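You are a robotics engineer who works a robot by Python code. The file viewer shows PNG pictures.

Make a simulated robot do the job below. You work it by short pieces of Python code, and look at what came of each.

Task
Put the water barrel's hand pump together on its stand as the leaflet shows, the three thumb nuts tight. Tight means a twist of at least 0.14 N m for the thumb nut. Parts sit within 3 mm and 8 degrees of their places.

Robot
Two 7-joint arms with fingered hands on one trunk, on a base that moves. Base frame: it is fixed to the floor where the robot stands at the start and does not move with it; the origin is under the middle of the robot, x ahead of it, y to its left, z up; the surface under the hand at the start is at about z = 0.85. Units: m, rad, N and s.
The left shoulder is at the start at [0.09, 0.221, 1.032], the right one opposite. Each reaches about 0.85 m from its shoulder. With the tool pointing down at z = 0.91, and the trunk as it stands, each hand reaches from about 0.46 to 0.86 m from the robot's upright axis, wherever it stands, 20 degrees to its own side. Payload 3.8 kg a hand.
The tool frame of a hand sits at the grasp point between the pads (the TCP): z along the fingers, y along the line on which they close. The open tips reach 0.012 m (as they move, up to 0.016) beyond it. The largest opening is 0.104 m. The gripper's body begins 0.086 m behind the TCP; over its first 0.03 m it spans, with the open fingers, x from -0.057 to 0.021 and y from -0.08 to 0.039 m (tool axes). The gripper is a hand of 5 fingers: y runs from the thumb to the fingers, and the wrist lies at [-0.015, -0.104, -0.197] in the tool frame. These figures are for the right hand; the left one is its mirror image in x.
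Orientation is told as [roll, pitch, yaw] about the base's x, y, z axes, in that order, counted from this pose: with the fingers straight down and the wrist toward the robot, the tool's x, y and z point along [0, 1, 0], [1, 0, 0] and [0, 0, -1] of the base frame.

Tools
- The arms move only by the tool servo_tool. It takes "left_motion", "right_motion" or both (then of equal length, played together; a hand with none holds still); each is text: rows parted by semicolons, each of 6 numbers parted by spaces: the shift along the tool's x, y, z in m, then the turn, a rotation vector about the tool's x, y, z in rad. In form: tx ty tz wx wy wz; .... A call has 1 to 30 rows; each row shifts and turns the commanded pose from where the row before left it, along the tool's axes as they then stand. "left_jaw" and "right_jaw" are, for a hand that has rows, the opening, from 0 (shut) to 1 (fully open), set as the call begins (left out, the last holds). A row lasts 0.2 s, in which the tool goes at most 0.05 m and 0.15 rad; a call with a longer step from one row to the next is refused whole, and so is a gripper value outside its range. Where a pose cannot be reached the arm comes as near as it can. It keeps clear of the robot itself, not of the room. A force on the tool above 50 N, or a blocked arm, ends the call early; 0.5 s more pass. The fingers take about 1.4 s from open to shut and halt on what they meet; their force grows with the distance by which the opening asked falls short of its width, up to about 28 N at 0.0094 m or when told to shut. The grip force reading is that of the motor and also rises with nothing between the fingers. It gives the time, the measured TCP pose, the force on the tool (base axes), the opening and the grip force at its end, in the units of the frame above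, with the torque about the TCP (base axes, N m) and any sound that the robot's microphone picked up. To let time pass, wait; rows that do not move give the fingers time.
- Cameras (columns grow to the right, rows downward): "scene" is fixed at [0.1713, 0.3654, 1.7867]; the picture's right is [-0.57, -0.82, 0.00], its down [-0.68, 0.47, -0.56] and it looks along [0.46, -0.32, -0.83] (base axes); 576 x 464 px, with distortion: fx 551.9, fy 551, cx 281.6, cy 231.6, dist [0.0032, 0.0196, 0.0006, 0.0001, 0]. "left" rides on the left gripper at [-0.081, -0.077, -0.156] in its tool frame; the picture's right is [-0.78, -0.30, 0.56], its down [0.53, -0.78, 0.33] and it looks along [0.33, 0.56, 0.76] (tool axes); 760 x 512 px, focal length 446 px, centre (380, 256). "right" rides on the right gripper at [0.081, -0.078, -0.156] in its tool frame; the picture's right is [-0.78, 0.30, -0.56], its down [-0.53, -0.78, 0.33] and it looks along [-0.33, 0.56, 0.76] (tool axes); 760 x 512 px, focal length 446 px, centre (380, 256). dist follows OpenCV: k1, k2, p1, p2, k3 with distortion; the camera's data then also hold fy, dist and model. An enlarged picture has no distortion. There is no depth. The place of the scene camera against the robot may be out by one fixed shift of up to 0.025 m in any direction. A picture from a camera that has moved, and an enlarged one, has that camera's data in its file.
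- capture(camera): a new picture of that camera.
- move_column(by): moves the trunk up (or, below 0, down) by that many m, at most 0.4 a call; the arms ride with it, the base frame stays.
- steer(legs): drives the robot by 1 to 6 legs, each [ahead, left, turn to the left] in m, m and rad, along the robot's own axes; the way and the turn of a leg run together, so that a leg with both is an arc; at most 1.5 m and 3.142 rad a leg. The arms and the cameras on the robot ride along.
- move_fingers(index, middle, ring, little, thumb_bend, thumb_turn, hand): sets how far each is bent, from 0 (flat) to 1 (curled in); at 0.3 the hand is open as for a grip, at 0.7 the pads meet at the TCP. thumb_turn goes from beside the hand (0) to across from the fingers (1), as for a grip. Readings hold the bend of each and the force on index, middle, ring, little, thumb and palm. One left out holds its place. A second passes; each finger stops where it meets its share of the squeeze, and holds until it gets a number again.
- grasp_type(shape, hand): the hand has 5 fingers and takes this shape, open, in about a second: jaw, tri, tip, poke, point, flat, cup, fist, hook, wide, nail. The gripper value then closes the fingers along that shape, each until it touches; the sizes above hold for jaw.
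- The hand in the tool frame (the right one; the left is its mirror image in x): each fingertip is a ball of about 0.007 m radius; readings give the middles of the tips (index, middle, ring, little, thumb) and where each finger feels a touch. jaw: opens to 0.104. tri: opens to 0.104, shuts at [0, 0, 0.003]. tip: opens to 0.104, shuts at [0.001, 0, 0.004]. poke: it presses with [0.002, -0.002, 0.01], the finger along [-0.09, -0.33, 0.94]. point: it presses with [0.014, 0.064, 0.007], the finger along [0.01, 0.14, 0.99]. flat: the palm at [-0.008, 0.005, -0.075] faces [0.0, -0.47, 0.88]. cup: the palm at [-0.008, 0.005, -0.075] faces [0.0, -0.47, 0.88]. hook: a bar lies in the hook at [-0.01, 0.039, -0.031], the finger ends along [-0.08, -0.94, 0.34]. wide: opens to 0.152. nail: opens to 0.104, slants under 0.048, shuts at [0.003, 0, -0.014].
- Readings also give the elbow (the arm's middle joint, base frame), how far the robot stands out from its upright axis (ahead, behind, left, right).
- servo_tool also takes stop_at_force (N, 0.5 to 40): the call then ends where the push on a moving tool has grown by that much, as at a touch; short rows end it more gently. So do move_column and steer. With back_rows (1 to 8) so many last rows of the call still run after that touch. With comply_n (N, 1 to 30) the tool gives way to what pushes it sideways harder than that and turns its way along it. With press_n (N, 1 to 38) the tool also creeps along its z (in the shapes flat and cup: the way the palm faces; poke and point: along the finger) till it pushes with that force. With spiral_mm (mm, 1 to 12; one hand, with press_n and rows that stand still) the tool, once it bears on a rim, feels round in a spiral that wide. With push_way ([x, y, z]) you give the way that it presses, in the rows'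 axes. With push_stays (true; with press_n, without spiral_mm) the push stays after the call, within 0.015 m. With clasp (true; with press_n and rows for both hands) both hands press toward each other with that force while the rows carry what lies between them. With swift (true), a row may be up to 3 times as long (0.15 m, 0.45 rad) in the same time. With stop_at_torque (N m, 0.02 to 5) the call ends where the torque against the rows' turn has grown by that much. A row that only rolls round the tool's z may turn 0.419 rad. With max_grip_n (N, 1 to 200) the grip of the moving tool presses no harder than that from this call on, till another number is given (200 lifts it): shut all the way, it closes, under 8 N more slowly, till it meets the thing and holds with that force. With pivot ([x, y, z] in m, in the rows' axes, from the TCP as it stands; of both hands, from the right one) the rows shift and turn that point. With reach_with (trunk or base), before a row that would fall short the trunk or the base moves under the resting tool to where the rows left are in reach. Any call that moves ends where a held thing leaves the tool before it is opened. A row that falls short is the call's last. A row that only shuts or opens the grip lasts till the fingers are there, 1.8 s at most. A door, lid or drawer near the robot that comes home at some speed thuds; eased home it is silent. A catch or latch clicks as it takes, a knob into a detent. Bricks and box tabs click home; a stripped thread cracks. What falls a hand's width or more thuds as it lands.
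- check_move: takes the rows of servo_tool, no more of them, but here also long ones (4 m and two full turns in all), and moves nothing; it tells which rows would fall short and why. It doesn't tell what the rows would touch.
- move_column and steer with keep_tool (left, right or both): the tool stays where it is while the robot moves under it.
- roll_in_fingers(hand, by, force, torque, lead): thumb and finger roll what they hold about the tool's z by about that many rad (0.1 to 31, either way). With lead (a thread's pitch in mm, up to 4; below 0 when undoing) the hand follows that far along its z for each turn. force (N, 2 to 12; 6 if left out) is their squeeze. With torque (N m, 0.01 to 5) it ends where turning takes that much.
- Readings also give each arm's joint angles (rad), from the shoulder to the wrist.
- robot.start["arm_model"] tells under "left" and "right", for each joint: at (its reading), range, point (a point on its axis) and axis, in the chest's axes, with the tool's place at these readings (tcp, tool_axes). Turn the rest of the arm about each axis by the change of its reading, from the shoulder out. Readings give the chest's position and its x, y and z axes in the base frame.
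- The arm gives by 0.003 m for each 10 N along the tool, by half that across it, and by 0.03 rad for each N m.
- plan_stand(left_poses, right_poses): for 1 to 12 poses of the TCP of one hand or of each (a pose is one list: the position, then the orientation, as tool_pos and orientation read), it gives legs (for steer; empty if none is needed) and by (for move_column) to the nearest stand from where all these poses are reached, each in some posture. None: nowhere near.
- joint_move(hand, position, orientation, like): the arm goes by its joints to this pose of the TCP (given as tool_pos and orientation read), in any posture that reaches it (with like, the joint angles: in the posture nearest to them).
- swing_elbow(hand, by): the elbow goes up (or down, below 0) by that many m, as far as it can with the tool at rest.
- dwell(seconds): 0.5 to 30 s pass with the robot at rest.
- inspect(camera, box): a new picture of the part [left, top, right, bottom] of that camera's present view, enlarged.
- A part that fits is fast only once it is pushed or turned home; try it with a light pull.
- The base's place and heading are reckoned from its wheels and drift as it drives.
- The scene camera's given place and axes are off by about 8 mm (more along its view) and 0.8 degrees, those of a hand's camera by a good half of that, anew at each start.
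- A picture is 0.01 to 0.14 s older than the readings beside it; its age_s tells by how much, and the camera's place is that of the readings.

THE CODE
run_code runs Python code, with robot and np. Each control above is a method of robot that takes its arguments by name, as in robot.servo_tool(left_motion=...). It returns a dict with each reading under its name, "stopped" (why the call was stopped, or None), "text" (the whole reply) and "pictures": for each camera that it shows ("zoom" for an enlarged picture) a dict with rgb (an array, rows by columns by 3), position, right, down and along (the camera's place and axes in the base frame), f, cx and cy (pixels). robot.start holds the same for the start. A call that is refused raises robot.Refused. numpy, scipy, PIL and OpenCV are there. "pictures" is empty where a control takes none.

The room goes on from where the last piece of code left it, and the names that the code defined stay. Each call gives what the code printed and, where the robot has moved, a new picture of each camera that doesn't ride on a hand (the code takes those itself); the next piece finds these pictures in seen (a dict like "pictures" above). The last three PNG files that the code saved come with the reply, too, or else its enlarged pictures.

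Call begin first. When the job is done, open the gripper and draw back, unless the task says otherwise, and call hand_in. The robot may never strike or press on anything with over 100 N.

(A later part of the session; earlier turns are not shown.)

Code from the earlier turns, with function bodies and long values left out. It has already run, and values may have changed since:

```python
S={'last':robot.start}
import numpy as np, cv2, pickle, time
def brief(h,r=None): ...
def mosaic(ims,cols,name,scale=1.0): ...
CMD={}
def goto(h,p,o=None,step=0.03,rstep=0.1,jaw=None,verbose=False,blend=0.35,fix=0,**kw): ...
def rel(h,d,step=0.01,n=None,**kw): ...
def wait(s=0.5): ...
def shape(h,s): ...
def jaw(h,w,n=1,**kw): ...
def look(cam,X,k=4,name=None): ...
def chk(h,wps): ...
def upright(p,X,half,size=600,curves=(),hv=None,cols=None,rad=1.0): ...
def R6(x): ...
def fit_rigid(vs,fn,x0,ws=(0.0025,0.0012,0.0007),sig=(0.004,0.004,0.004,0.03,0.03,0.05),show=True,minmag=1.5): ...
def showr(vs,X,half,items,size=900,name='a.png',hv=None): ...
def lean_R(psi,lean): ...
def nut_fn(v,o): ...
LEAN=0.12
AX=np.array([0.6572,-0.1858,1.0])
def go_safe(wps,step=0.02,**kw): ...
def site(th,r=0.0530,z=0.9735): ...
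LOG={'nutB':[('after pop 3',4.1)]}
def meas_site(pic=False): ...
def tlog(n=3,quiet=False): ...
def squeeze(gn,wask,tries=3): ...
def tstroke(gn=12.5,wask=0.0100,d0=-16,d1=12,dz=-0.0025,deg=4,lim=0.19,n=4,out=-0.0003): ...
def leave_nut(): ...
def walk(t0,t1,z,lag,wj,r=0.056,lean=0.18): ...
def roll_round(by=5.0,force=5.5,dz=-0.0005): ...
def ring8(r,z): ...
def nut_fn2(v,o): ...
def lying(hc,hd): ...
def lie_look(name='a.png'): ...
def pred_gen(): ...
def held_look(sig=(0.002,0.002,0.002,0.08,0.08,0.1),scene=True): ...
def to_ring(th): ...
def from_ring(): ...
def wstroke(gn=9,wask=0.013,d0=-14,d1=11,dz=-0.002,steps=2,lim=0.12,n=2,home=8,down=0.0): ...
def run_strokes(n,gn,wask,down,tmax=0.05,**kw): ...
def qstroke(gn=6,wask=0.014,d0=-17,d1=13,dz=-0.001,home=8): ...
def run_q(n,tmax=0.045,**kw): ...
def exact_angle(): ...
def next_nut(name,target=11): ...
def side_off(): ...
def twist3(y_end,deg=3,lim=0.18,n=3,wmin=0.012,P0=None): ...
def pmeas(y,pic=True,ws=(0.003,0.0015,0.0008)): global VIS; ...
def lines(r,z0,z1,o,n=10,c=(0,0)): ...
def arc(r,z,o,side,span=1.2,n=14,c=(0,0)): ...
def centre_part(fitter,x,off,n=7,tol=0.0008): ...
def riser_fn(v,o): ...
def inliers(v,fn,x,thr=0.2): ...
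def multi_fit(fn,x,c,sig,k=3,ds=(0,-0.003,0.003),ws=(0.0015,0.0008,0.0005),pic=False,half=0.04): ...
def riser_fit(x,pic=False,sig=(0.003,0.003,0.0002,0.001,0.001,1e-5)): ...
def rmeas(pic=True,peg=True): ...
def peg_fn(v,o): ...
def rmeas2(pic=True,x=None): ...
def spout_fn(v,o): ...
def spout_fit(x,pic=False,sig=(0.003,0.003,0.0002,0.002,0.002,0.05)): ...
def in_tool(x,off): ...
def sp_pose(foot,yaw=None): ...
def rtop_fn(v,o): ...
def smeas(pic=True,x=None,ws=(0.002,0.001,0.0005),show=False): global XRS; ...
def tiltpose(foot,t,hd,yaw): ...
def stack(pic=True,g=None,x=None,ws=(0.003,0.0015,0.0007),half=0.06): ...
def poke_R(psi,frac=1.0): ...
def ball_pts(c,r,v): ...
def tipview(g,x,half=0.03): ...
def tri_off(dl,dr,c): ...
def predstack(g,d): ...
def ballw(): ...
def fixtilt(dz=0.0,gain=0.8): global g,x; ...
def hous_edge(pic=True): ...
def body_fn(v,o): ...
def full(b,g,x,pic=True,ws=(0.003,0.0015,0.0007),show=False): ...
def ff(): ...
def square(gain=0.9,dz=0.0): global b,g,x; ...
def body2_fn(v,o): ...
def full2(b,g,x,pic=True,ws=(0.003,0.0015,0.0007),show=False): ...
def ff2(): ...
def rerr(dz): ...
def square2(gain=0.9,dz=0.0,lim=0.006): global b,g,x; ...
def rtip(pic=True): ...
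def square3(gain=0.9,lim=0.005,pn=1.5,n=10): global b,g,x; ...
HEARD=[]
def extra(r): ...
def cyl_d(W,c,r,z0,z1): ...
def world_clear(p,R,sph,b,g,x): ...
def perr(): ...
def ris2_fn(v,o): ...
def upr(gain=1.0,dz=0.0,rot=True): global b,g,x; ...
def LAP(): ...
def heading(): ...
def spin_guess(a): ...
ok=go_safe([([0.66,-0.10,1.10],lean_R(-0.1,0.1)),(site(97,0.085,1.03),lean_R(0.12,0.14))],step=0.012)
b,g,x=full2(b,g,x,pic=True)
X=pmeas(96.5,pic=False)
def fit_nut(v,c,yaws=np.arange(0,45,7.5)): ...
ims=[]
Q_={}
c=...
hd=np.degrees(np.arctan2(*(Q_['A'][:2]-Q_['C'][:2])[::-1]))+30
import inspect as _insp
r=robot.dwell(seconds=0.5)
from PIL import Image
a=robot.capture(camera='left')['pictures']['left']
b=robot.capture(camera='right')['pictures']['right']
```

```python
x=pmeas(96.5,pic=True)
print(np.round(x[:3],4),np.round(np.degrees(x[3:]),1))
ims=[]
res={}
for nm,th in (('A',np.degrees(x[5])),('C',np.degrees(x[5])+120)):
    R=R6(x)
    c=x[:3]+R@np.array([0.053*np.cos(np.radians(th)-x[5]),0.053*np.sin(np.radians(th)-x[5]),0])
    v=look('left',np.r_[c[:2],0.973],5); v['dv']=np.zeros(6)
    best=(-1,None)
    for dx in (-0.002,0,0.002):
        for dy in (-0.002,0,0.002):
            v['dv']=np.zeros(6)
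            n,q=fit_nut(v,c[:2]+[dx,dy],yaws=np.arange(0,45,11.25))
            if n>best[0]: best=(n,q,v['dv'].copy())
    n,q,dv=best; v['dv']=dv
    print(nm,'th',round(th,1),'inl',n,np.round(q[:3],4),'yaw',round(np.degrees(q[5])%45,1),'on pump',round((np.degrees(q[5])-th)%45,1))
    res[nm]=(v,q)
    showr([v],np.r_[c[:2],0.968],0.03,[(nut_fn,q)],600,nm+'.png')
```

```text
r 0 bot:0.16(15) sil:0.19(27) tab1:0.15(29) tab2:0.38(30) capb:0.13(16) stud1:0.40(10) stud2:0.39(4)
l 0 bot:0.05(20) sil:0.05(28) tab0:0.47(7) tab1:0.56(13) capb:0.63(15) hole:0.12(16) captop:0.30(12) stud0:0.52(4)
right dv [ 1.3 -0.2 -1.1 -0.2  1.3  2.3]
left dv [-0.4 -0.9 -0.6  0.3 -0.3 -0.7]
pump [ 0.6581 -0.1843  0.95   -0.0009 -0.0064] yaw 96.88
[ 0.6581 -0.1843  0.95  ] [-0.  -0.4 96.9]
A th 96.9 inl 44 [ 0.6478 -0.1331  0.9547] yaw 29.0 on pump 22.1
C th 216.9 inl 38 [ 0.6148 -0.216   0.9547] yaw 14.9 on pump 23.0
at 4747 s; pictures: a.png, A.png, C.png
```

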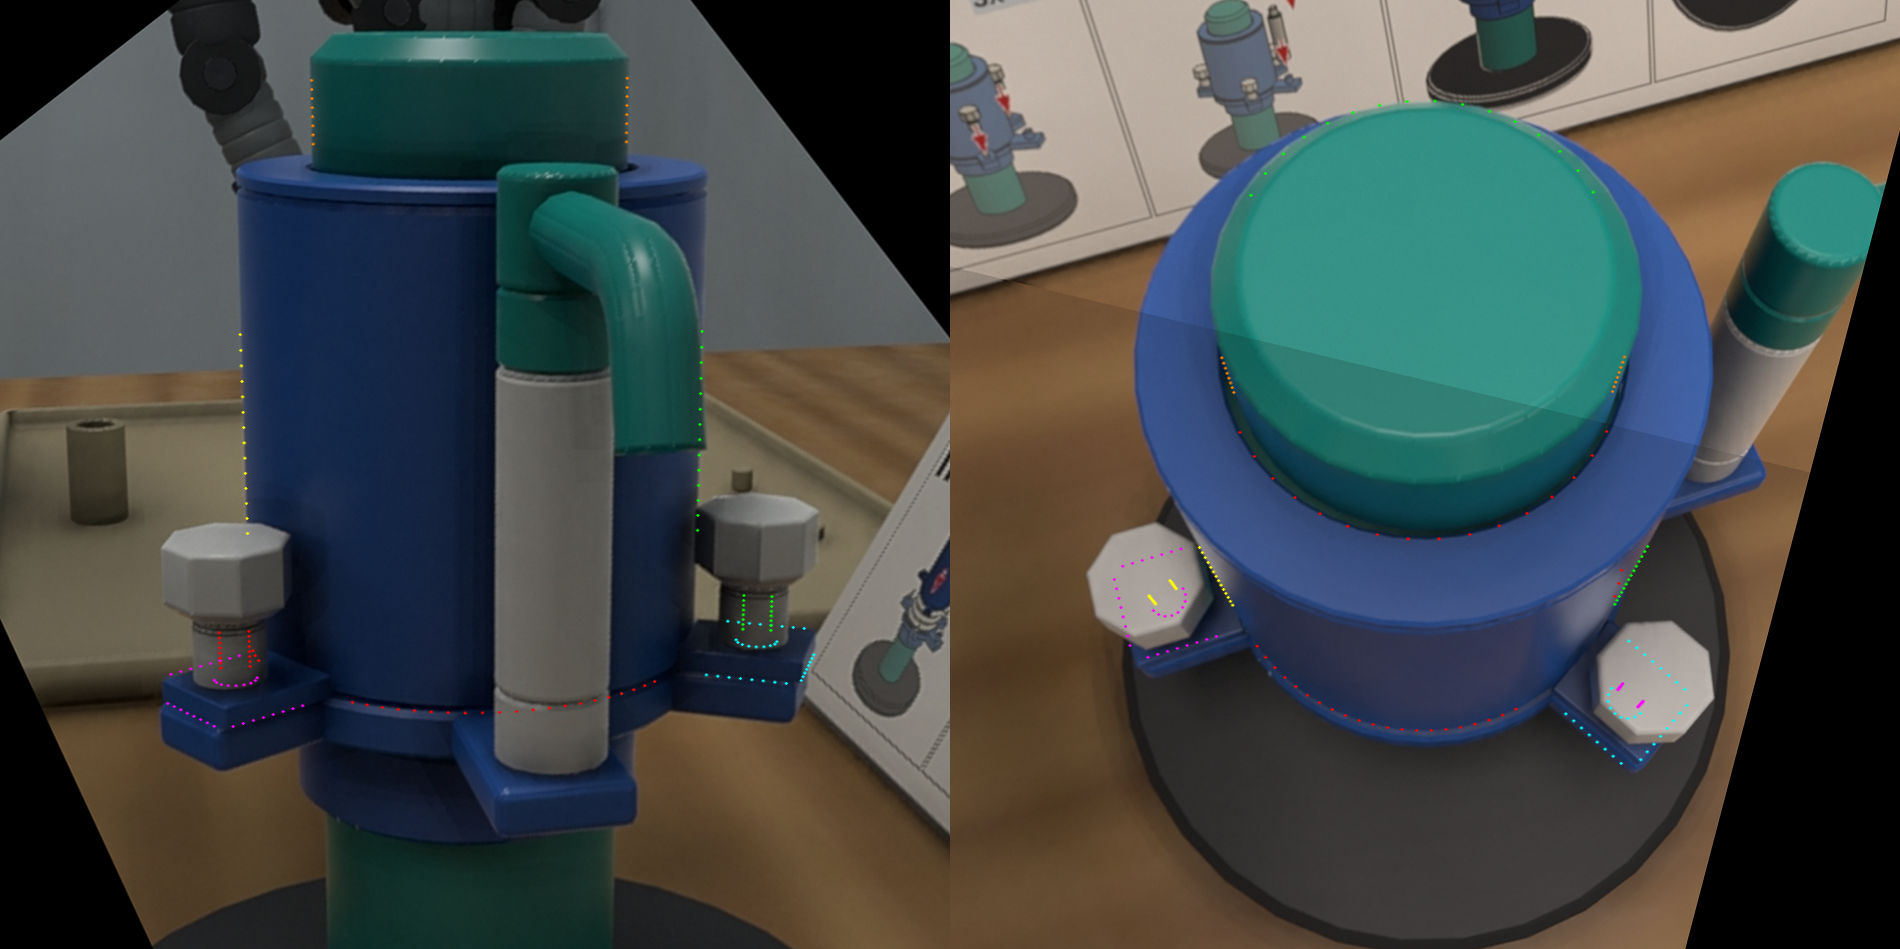

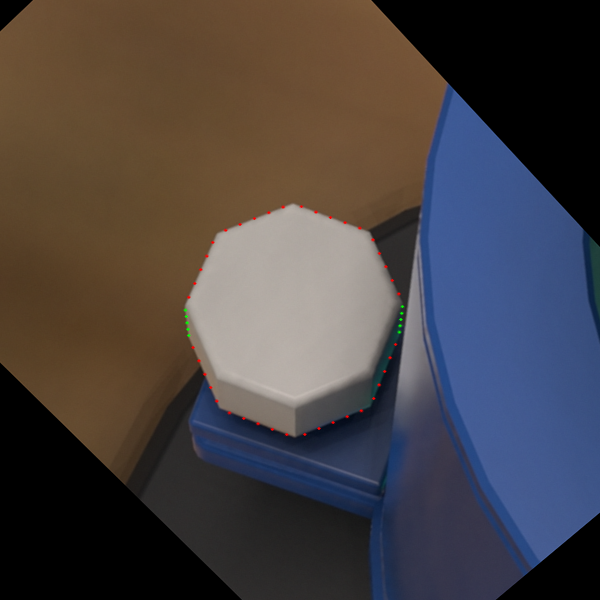

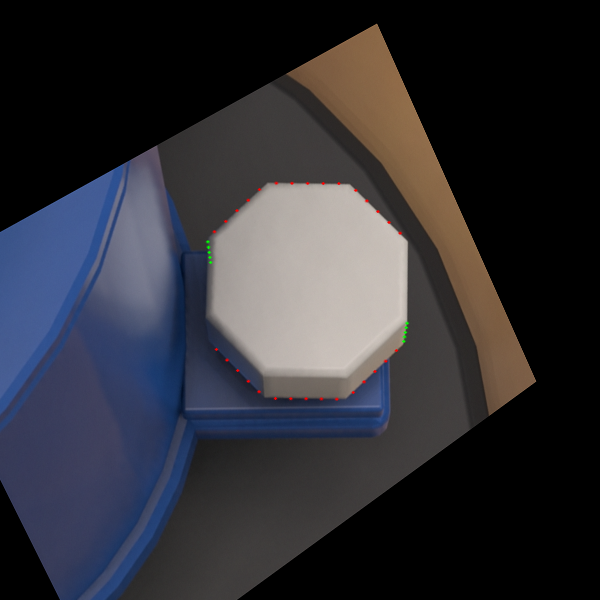

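```python
print(LOG)
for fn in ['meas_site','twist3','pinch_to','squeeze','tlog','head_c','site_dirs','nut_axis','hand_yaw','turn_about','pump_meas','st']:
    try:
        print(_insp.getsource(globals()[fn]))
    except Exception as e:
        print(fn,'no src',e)
print({k:(v if np.size(v)<10 else '...') for k,v in S.items()}); print(LEAN,AX)
```

```text
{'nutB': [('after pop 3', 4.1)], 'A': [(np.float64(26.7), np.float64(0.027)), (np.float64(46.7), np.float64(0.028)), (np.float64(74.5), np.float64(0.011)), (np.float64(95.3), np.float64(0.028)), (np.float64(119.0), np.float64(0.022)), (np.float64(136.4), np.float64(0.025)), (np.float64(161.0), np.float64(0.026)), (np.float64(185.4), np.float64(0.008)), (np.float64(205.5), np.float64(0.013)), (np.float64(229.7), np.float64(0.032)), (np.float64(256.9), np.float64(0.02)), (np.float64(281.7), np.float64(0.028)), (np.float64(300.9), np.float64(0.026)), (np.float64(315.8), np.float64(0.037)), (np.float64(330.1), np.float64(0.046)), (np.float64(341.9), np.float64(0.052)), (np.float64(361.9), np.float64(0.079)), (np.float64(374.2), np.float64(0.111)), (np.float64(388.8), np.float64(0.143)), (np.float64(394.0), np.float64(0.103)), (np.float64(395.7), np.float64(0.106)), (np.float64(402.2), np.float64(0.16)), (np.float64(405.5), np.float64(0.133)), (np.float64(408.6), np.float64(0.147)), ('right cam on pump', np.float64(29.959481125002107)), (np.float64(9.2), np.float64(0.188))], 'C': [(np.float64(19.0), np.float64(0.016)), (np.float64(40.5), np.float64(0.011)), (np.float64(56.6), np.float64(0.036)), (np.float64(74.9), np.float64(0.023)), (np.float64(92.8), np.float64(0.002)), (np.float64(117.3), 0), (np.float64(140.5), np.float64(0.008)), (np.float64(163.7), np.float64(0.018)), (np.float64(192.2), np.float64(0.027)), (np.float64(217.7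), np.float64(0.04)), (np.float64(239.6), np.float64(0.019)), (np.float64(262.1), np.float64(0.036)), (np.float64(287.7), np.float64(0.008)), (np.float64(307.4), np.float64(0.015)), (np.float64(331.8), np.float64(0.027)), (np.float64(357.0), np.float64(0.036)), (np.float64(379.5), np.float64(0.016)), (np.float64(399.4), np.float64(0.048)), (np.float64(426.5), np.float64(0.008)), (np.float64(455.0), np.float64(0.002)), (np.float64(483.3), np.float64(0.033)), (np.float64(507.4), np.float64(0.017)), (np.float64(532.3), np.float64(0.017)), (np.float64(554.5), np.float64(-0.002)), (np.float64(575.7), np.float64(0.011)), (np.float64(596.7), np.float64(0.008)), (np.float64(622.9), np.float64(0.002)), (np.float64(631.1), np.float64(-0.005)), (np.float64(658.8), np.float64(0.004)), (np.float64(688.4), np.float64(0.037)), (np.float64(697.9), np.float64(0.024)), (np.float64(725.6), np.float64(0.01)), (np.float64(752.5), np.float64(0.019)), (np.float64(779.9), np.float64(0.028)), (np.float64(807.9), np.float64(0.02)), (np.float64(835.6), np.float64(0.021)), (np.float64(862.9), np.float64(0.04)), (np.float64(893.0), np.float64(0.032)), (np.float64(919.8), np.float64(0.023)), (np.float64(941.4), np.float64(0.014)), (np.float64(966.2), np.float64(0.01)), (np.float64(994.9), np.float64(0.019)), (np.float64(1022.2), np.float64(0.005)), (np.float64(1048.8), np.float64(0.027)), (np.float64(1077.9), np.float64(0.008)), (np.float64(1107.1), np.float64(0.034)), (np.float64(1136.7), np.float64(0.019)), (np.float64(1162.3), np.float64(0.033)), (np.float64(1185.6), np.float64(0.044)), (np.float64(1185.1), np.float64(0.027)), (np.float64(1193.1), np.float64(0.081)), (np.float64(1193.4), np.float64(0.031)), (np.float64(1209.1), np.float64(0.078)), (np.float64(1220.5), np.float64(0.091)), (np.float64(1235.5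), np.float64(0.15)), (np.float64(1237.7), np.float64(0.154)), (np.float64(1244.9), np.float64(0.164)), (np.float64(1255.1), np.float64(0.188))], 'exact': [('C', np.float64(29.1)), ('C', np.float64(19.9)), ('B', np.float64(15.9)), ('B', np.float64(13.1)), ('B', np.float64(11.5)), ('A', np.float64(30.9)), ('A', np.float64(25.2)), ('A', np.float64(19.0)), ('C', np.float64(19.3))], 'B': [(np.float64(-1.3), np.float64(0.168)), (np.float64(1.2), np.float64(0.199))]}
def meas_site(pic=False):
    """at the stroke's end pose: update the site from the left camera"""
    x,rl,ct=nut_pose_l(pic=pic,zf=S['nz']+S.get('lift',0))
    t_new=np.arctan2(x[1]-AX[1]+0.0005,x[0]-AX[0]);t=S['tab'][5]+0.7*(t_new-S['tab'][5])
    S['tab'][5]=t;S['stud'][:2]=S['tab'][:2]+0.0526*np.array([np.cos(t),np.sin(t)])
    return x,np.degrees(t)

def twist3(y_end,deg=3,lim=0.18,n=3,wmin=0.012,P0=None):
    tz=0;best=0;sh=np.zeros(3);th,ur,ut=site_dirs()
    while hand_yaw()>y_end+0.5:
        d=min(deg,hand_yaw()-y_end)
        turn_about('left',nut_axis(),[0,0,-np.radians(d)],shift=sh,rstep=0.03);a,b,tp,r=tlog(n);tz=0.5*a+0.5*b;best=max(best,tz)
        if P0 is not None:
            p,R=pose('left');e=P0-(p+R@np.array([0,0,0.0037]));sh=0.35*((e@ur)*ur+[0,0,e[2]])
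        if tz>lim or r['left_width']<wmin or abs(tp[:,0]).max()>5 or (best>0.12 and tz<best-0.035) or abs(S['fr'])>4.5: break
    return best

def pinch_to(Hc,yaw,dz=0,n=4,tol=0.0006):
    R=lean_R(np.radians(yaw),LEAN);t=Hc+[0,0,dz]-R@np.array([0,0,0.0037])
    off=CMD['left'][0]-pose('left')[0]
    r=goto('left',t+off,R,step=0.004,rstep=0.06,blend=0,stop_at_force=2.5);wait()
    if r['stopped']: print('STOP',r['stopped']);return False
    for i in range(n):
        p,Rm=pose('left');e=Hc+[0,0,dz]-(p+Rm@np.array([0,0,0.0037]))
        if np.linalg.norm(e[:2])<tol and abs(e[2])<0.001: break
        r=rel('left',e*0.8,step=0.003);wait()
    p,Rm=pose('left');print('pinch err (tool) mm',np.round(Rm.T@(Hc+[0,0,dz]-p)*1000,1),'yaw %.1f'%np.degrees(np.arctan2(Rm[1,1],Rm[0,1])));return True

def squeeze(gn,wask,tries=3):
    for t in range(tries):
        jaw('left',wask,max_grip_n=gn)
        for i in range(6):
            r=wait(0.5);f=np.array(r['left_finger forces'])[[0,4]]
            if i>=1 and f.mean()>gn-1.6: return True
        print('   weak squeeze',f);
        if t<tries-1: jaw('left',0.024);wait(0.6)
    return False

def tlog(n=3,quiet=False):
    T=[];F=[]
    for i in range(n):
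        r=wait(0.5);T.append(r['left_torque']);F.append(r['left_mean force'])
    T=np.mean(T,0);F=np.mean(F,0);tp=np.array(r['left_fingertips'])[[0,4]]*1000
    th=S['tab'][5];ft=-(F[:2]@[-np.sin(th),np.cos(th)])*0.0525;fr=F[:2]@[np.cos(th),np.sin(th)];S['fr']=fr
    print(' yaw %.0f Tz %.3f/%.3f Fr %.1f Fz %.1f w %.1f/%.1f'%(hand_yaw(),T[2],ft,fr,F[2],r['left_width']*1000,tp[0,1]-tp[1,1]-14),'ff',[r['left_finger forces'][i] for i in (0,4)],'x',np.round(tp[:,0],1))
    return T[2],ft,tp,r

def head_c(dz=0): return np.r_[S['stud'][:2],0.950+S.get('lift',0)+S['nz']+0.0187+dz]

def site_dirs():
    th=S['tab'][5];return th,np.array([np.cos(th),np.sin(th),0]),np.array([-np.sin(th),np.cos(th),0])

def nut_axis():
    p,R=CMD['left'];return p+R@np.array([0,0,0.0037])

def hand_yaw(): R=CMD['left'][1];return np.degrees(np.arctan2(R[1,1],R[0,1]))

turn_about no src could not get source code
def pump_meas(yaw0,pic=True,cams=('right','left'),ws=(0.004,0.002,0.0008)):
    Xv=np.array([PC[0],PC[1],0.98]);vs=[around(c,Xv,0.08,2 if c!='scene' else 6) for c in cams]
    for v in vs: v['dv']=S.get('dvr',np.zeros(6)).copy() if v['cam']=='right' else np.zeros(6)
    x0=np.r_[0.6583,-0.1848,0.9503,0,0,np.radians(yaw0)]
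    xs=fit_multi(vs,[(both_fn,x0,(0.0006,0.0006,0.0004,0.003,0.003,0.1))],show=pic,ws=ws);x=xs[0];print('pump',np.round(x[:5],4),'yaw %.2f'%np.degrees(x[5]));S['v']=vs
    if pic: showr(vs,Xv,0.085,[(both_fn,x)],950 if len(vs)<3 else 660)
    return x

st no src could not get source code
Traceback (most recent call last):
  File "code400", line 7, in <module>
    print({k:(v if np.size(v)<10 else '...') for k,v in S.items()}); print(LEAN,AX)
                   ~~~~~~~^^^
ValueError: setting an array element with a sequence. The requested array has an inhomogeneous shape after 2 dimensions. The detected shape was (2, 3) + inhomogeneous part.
at 4747 s; pictures: none, as the robot has not moved
```

```python
p,R=CMD['right']
wr=[(p+[0,-0.06,0.0],R),(p+[-0.03,-0.10,0.06],R)]
print(chk('right',wr))
p,R=CMD['left']
wl=[(p+[-0.005,0.05,0.02],R),(p+[-0.02,0.13,0.06],R)]
print(chk('left',wl))
```

```text
every row is in reach
every row is in reach
at 4747 s; pictures: scene
```

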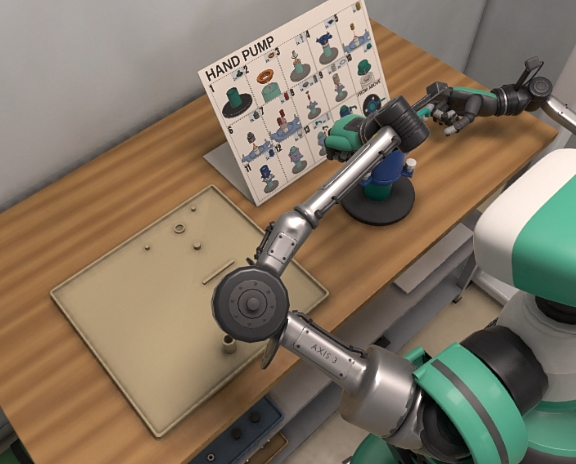

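```python
for w in wl:
    r=goto('left',*w,step=0.01,stop_at_force=3)
    print('L',r['stopped'],r['left_tool_pos'])
    if r['stopped']: break
for w in wr:
    r=goto('right',*w,step=0.01,stop_at_force=3)
    print('R',r['stopped'],r['right_tool_pos'])
    if r['stopped']: break
wait()
a=robot.capture(camera='left')['pictures']['left']; Image.fromarray(a['rgb']).save('l.png')
b_=robot.capture(camera='right')['pictures']['right']; Image.fromarray(b_['rgb']).save('r.png')
z=robot.inspect(camera='scene',box=[300,60,480,240])['pictures']['zoom']; Image.fromarray(z['rgb']).save('z.png')
```

```text
L None [0.6421, -0.0529, 1.05]
L None [0.6281, 0.0285, 1.0915]
R None [0.6791, -0.4132, 0.9525]
R None [0.6493, -0.452, 1.0133]
at 4760 s; pictures: scene, l.png, r.png, z.png
```

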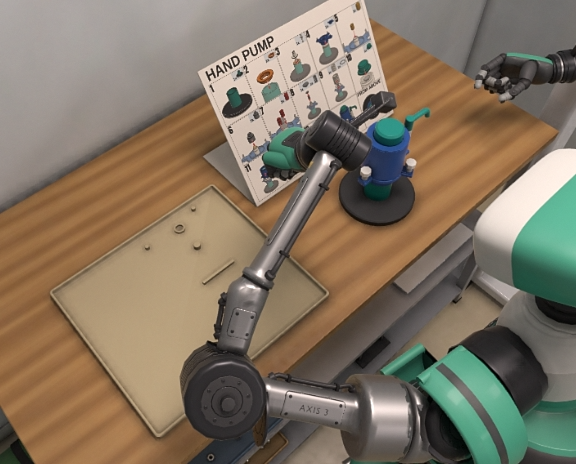

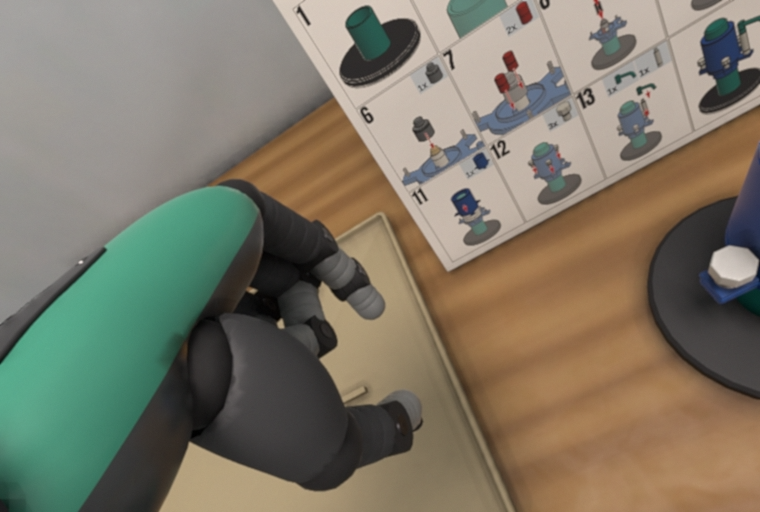

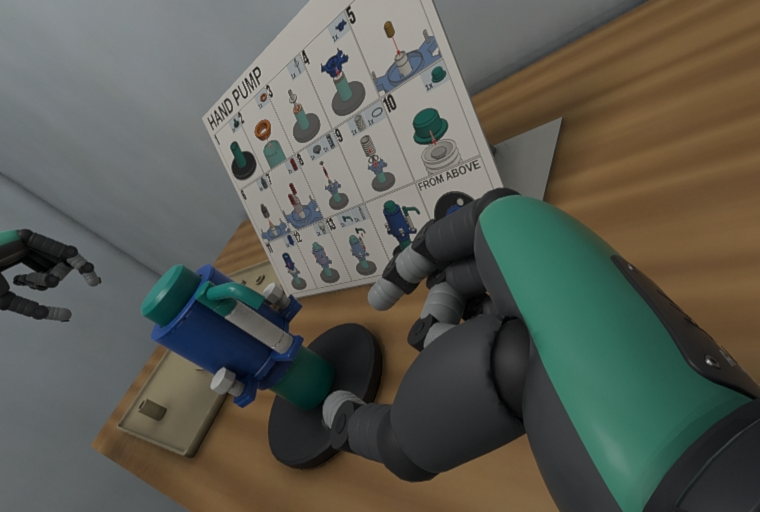

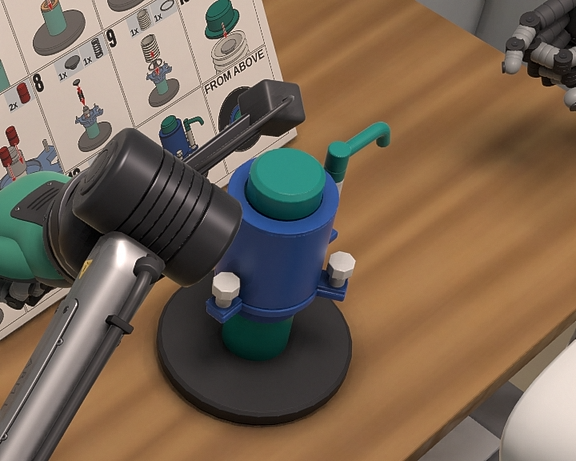

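```python
p,R=CMD['left']
wl=[(p+[-0.01,0.08,0.01],R),(p+[-0.03,0.16,0.02],R)]
t=chk('left',wl);print(t)
if t=='every row is in reach':
    for w in wl:
        r=goto('left',*w,step=0.012,stop_at_force=3); print('L',r['stopped'],r['left_tool_pos'])
        if r['stopped']: break
z0='0 0 0 0 0 0'
r=robot.servo_tool(left_motion=';'.join([z0]*6),right_motion=';'.join([z0]*6),left_jaw=1,right_jaw=1)
r=robot.dwell(seconds=8)
print(r['left_width'],r['right_width'],r['left_mean force'],r['right_mean force'],r['left_tool_pos'],r['right_tool_pos'])
z=robot.inspect(camera='scene',box=[310,70,460,230])['pictures']['zoom']; Image.fromarray(z['rgb']).save('z.png')
z=robot.inspect(camera='right',box=[100,170,440,490])['pictures']['zoom']; Image.fromarray(z['rgb']).save('z2.png')
z=robot.inspect(camera='scene',box=[40,170,340,445])['pictures']['zoom']; Image.fromarray(z['rgb']).save('z3.png')
```

```text
every row is in reach
L None [0.6194, 0.1083, 1.1002]
L None [0.598, 0.1862, 1.1102]
0.0938 0.0994 [0.05, -0.09, -0.19] [-0.06, 0.03, -0.07] [0.5981, 0.1859, 1.1101] [0.6494, -0.452, 1.0131]
at 4784 s; pictures: scene, z.png, z2.png, z3.png
```

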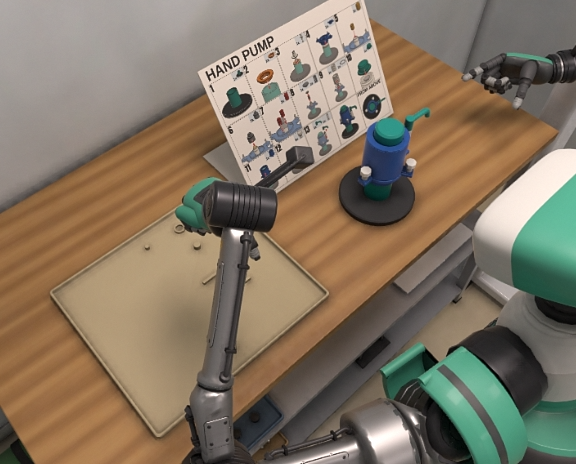

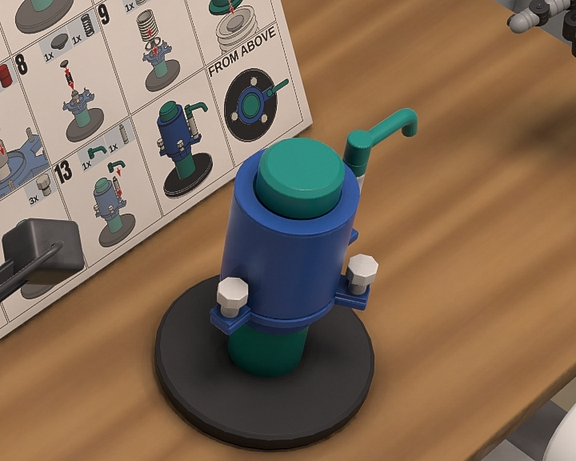

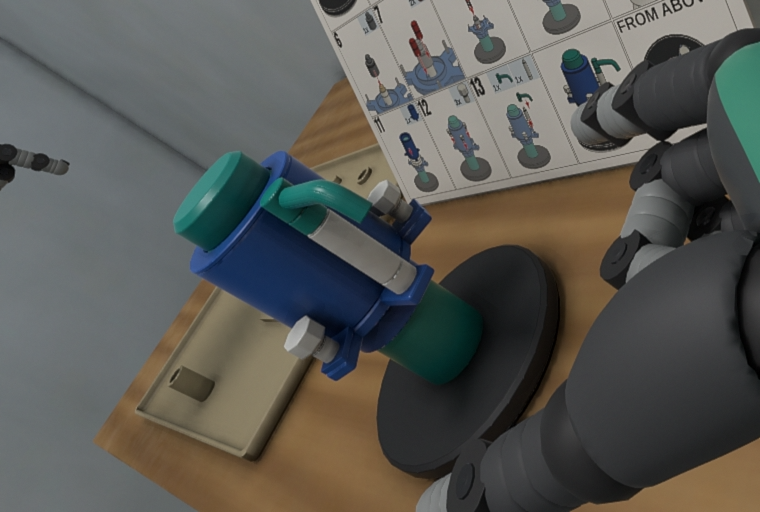

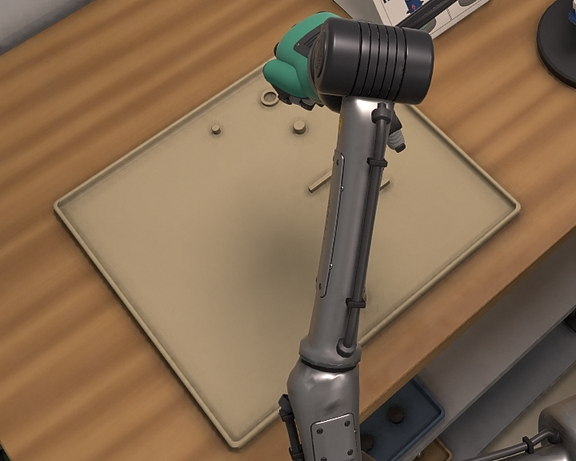

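Request:
hand_in()

```text
Handed in.
```

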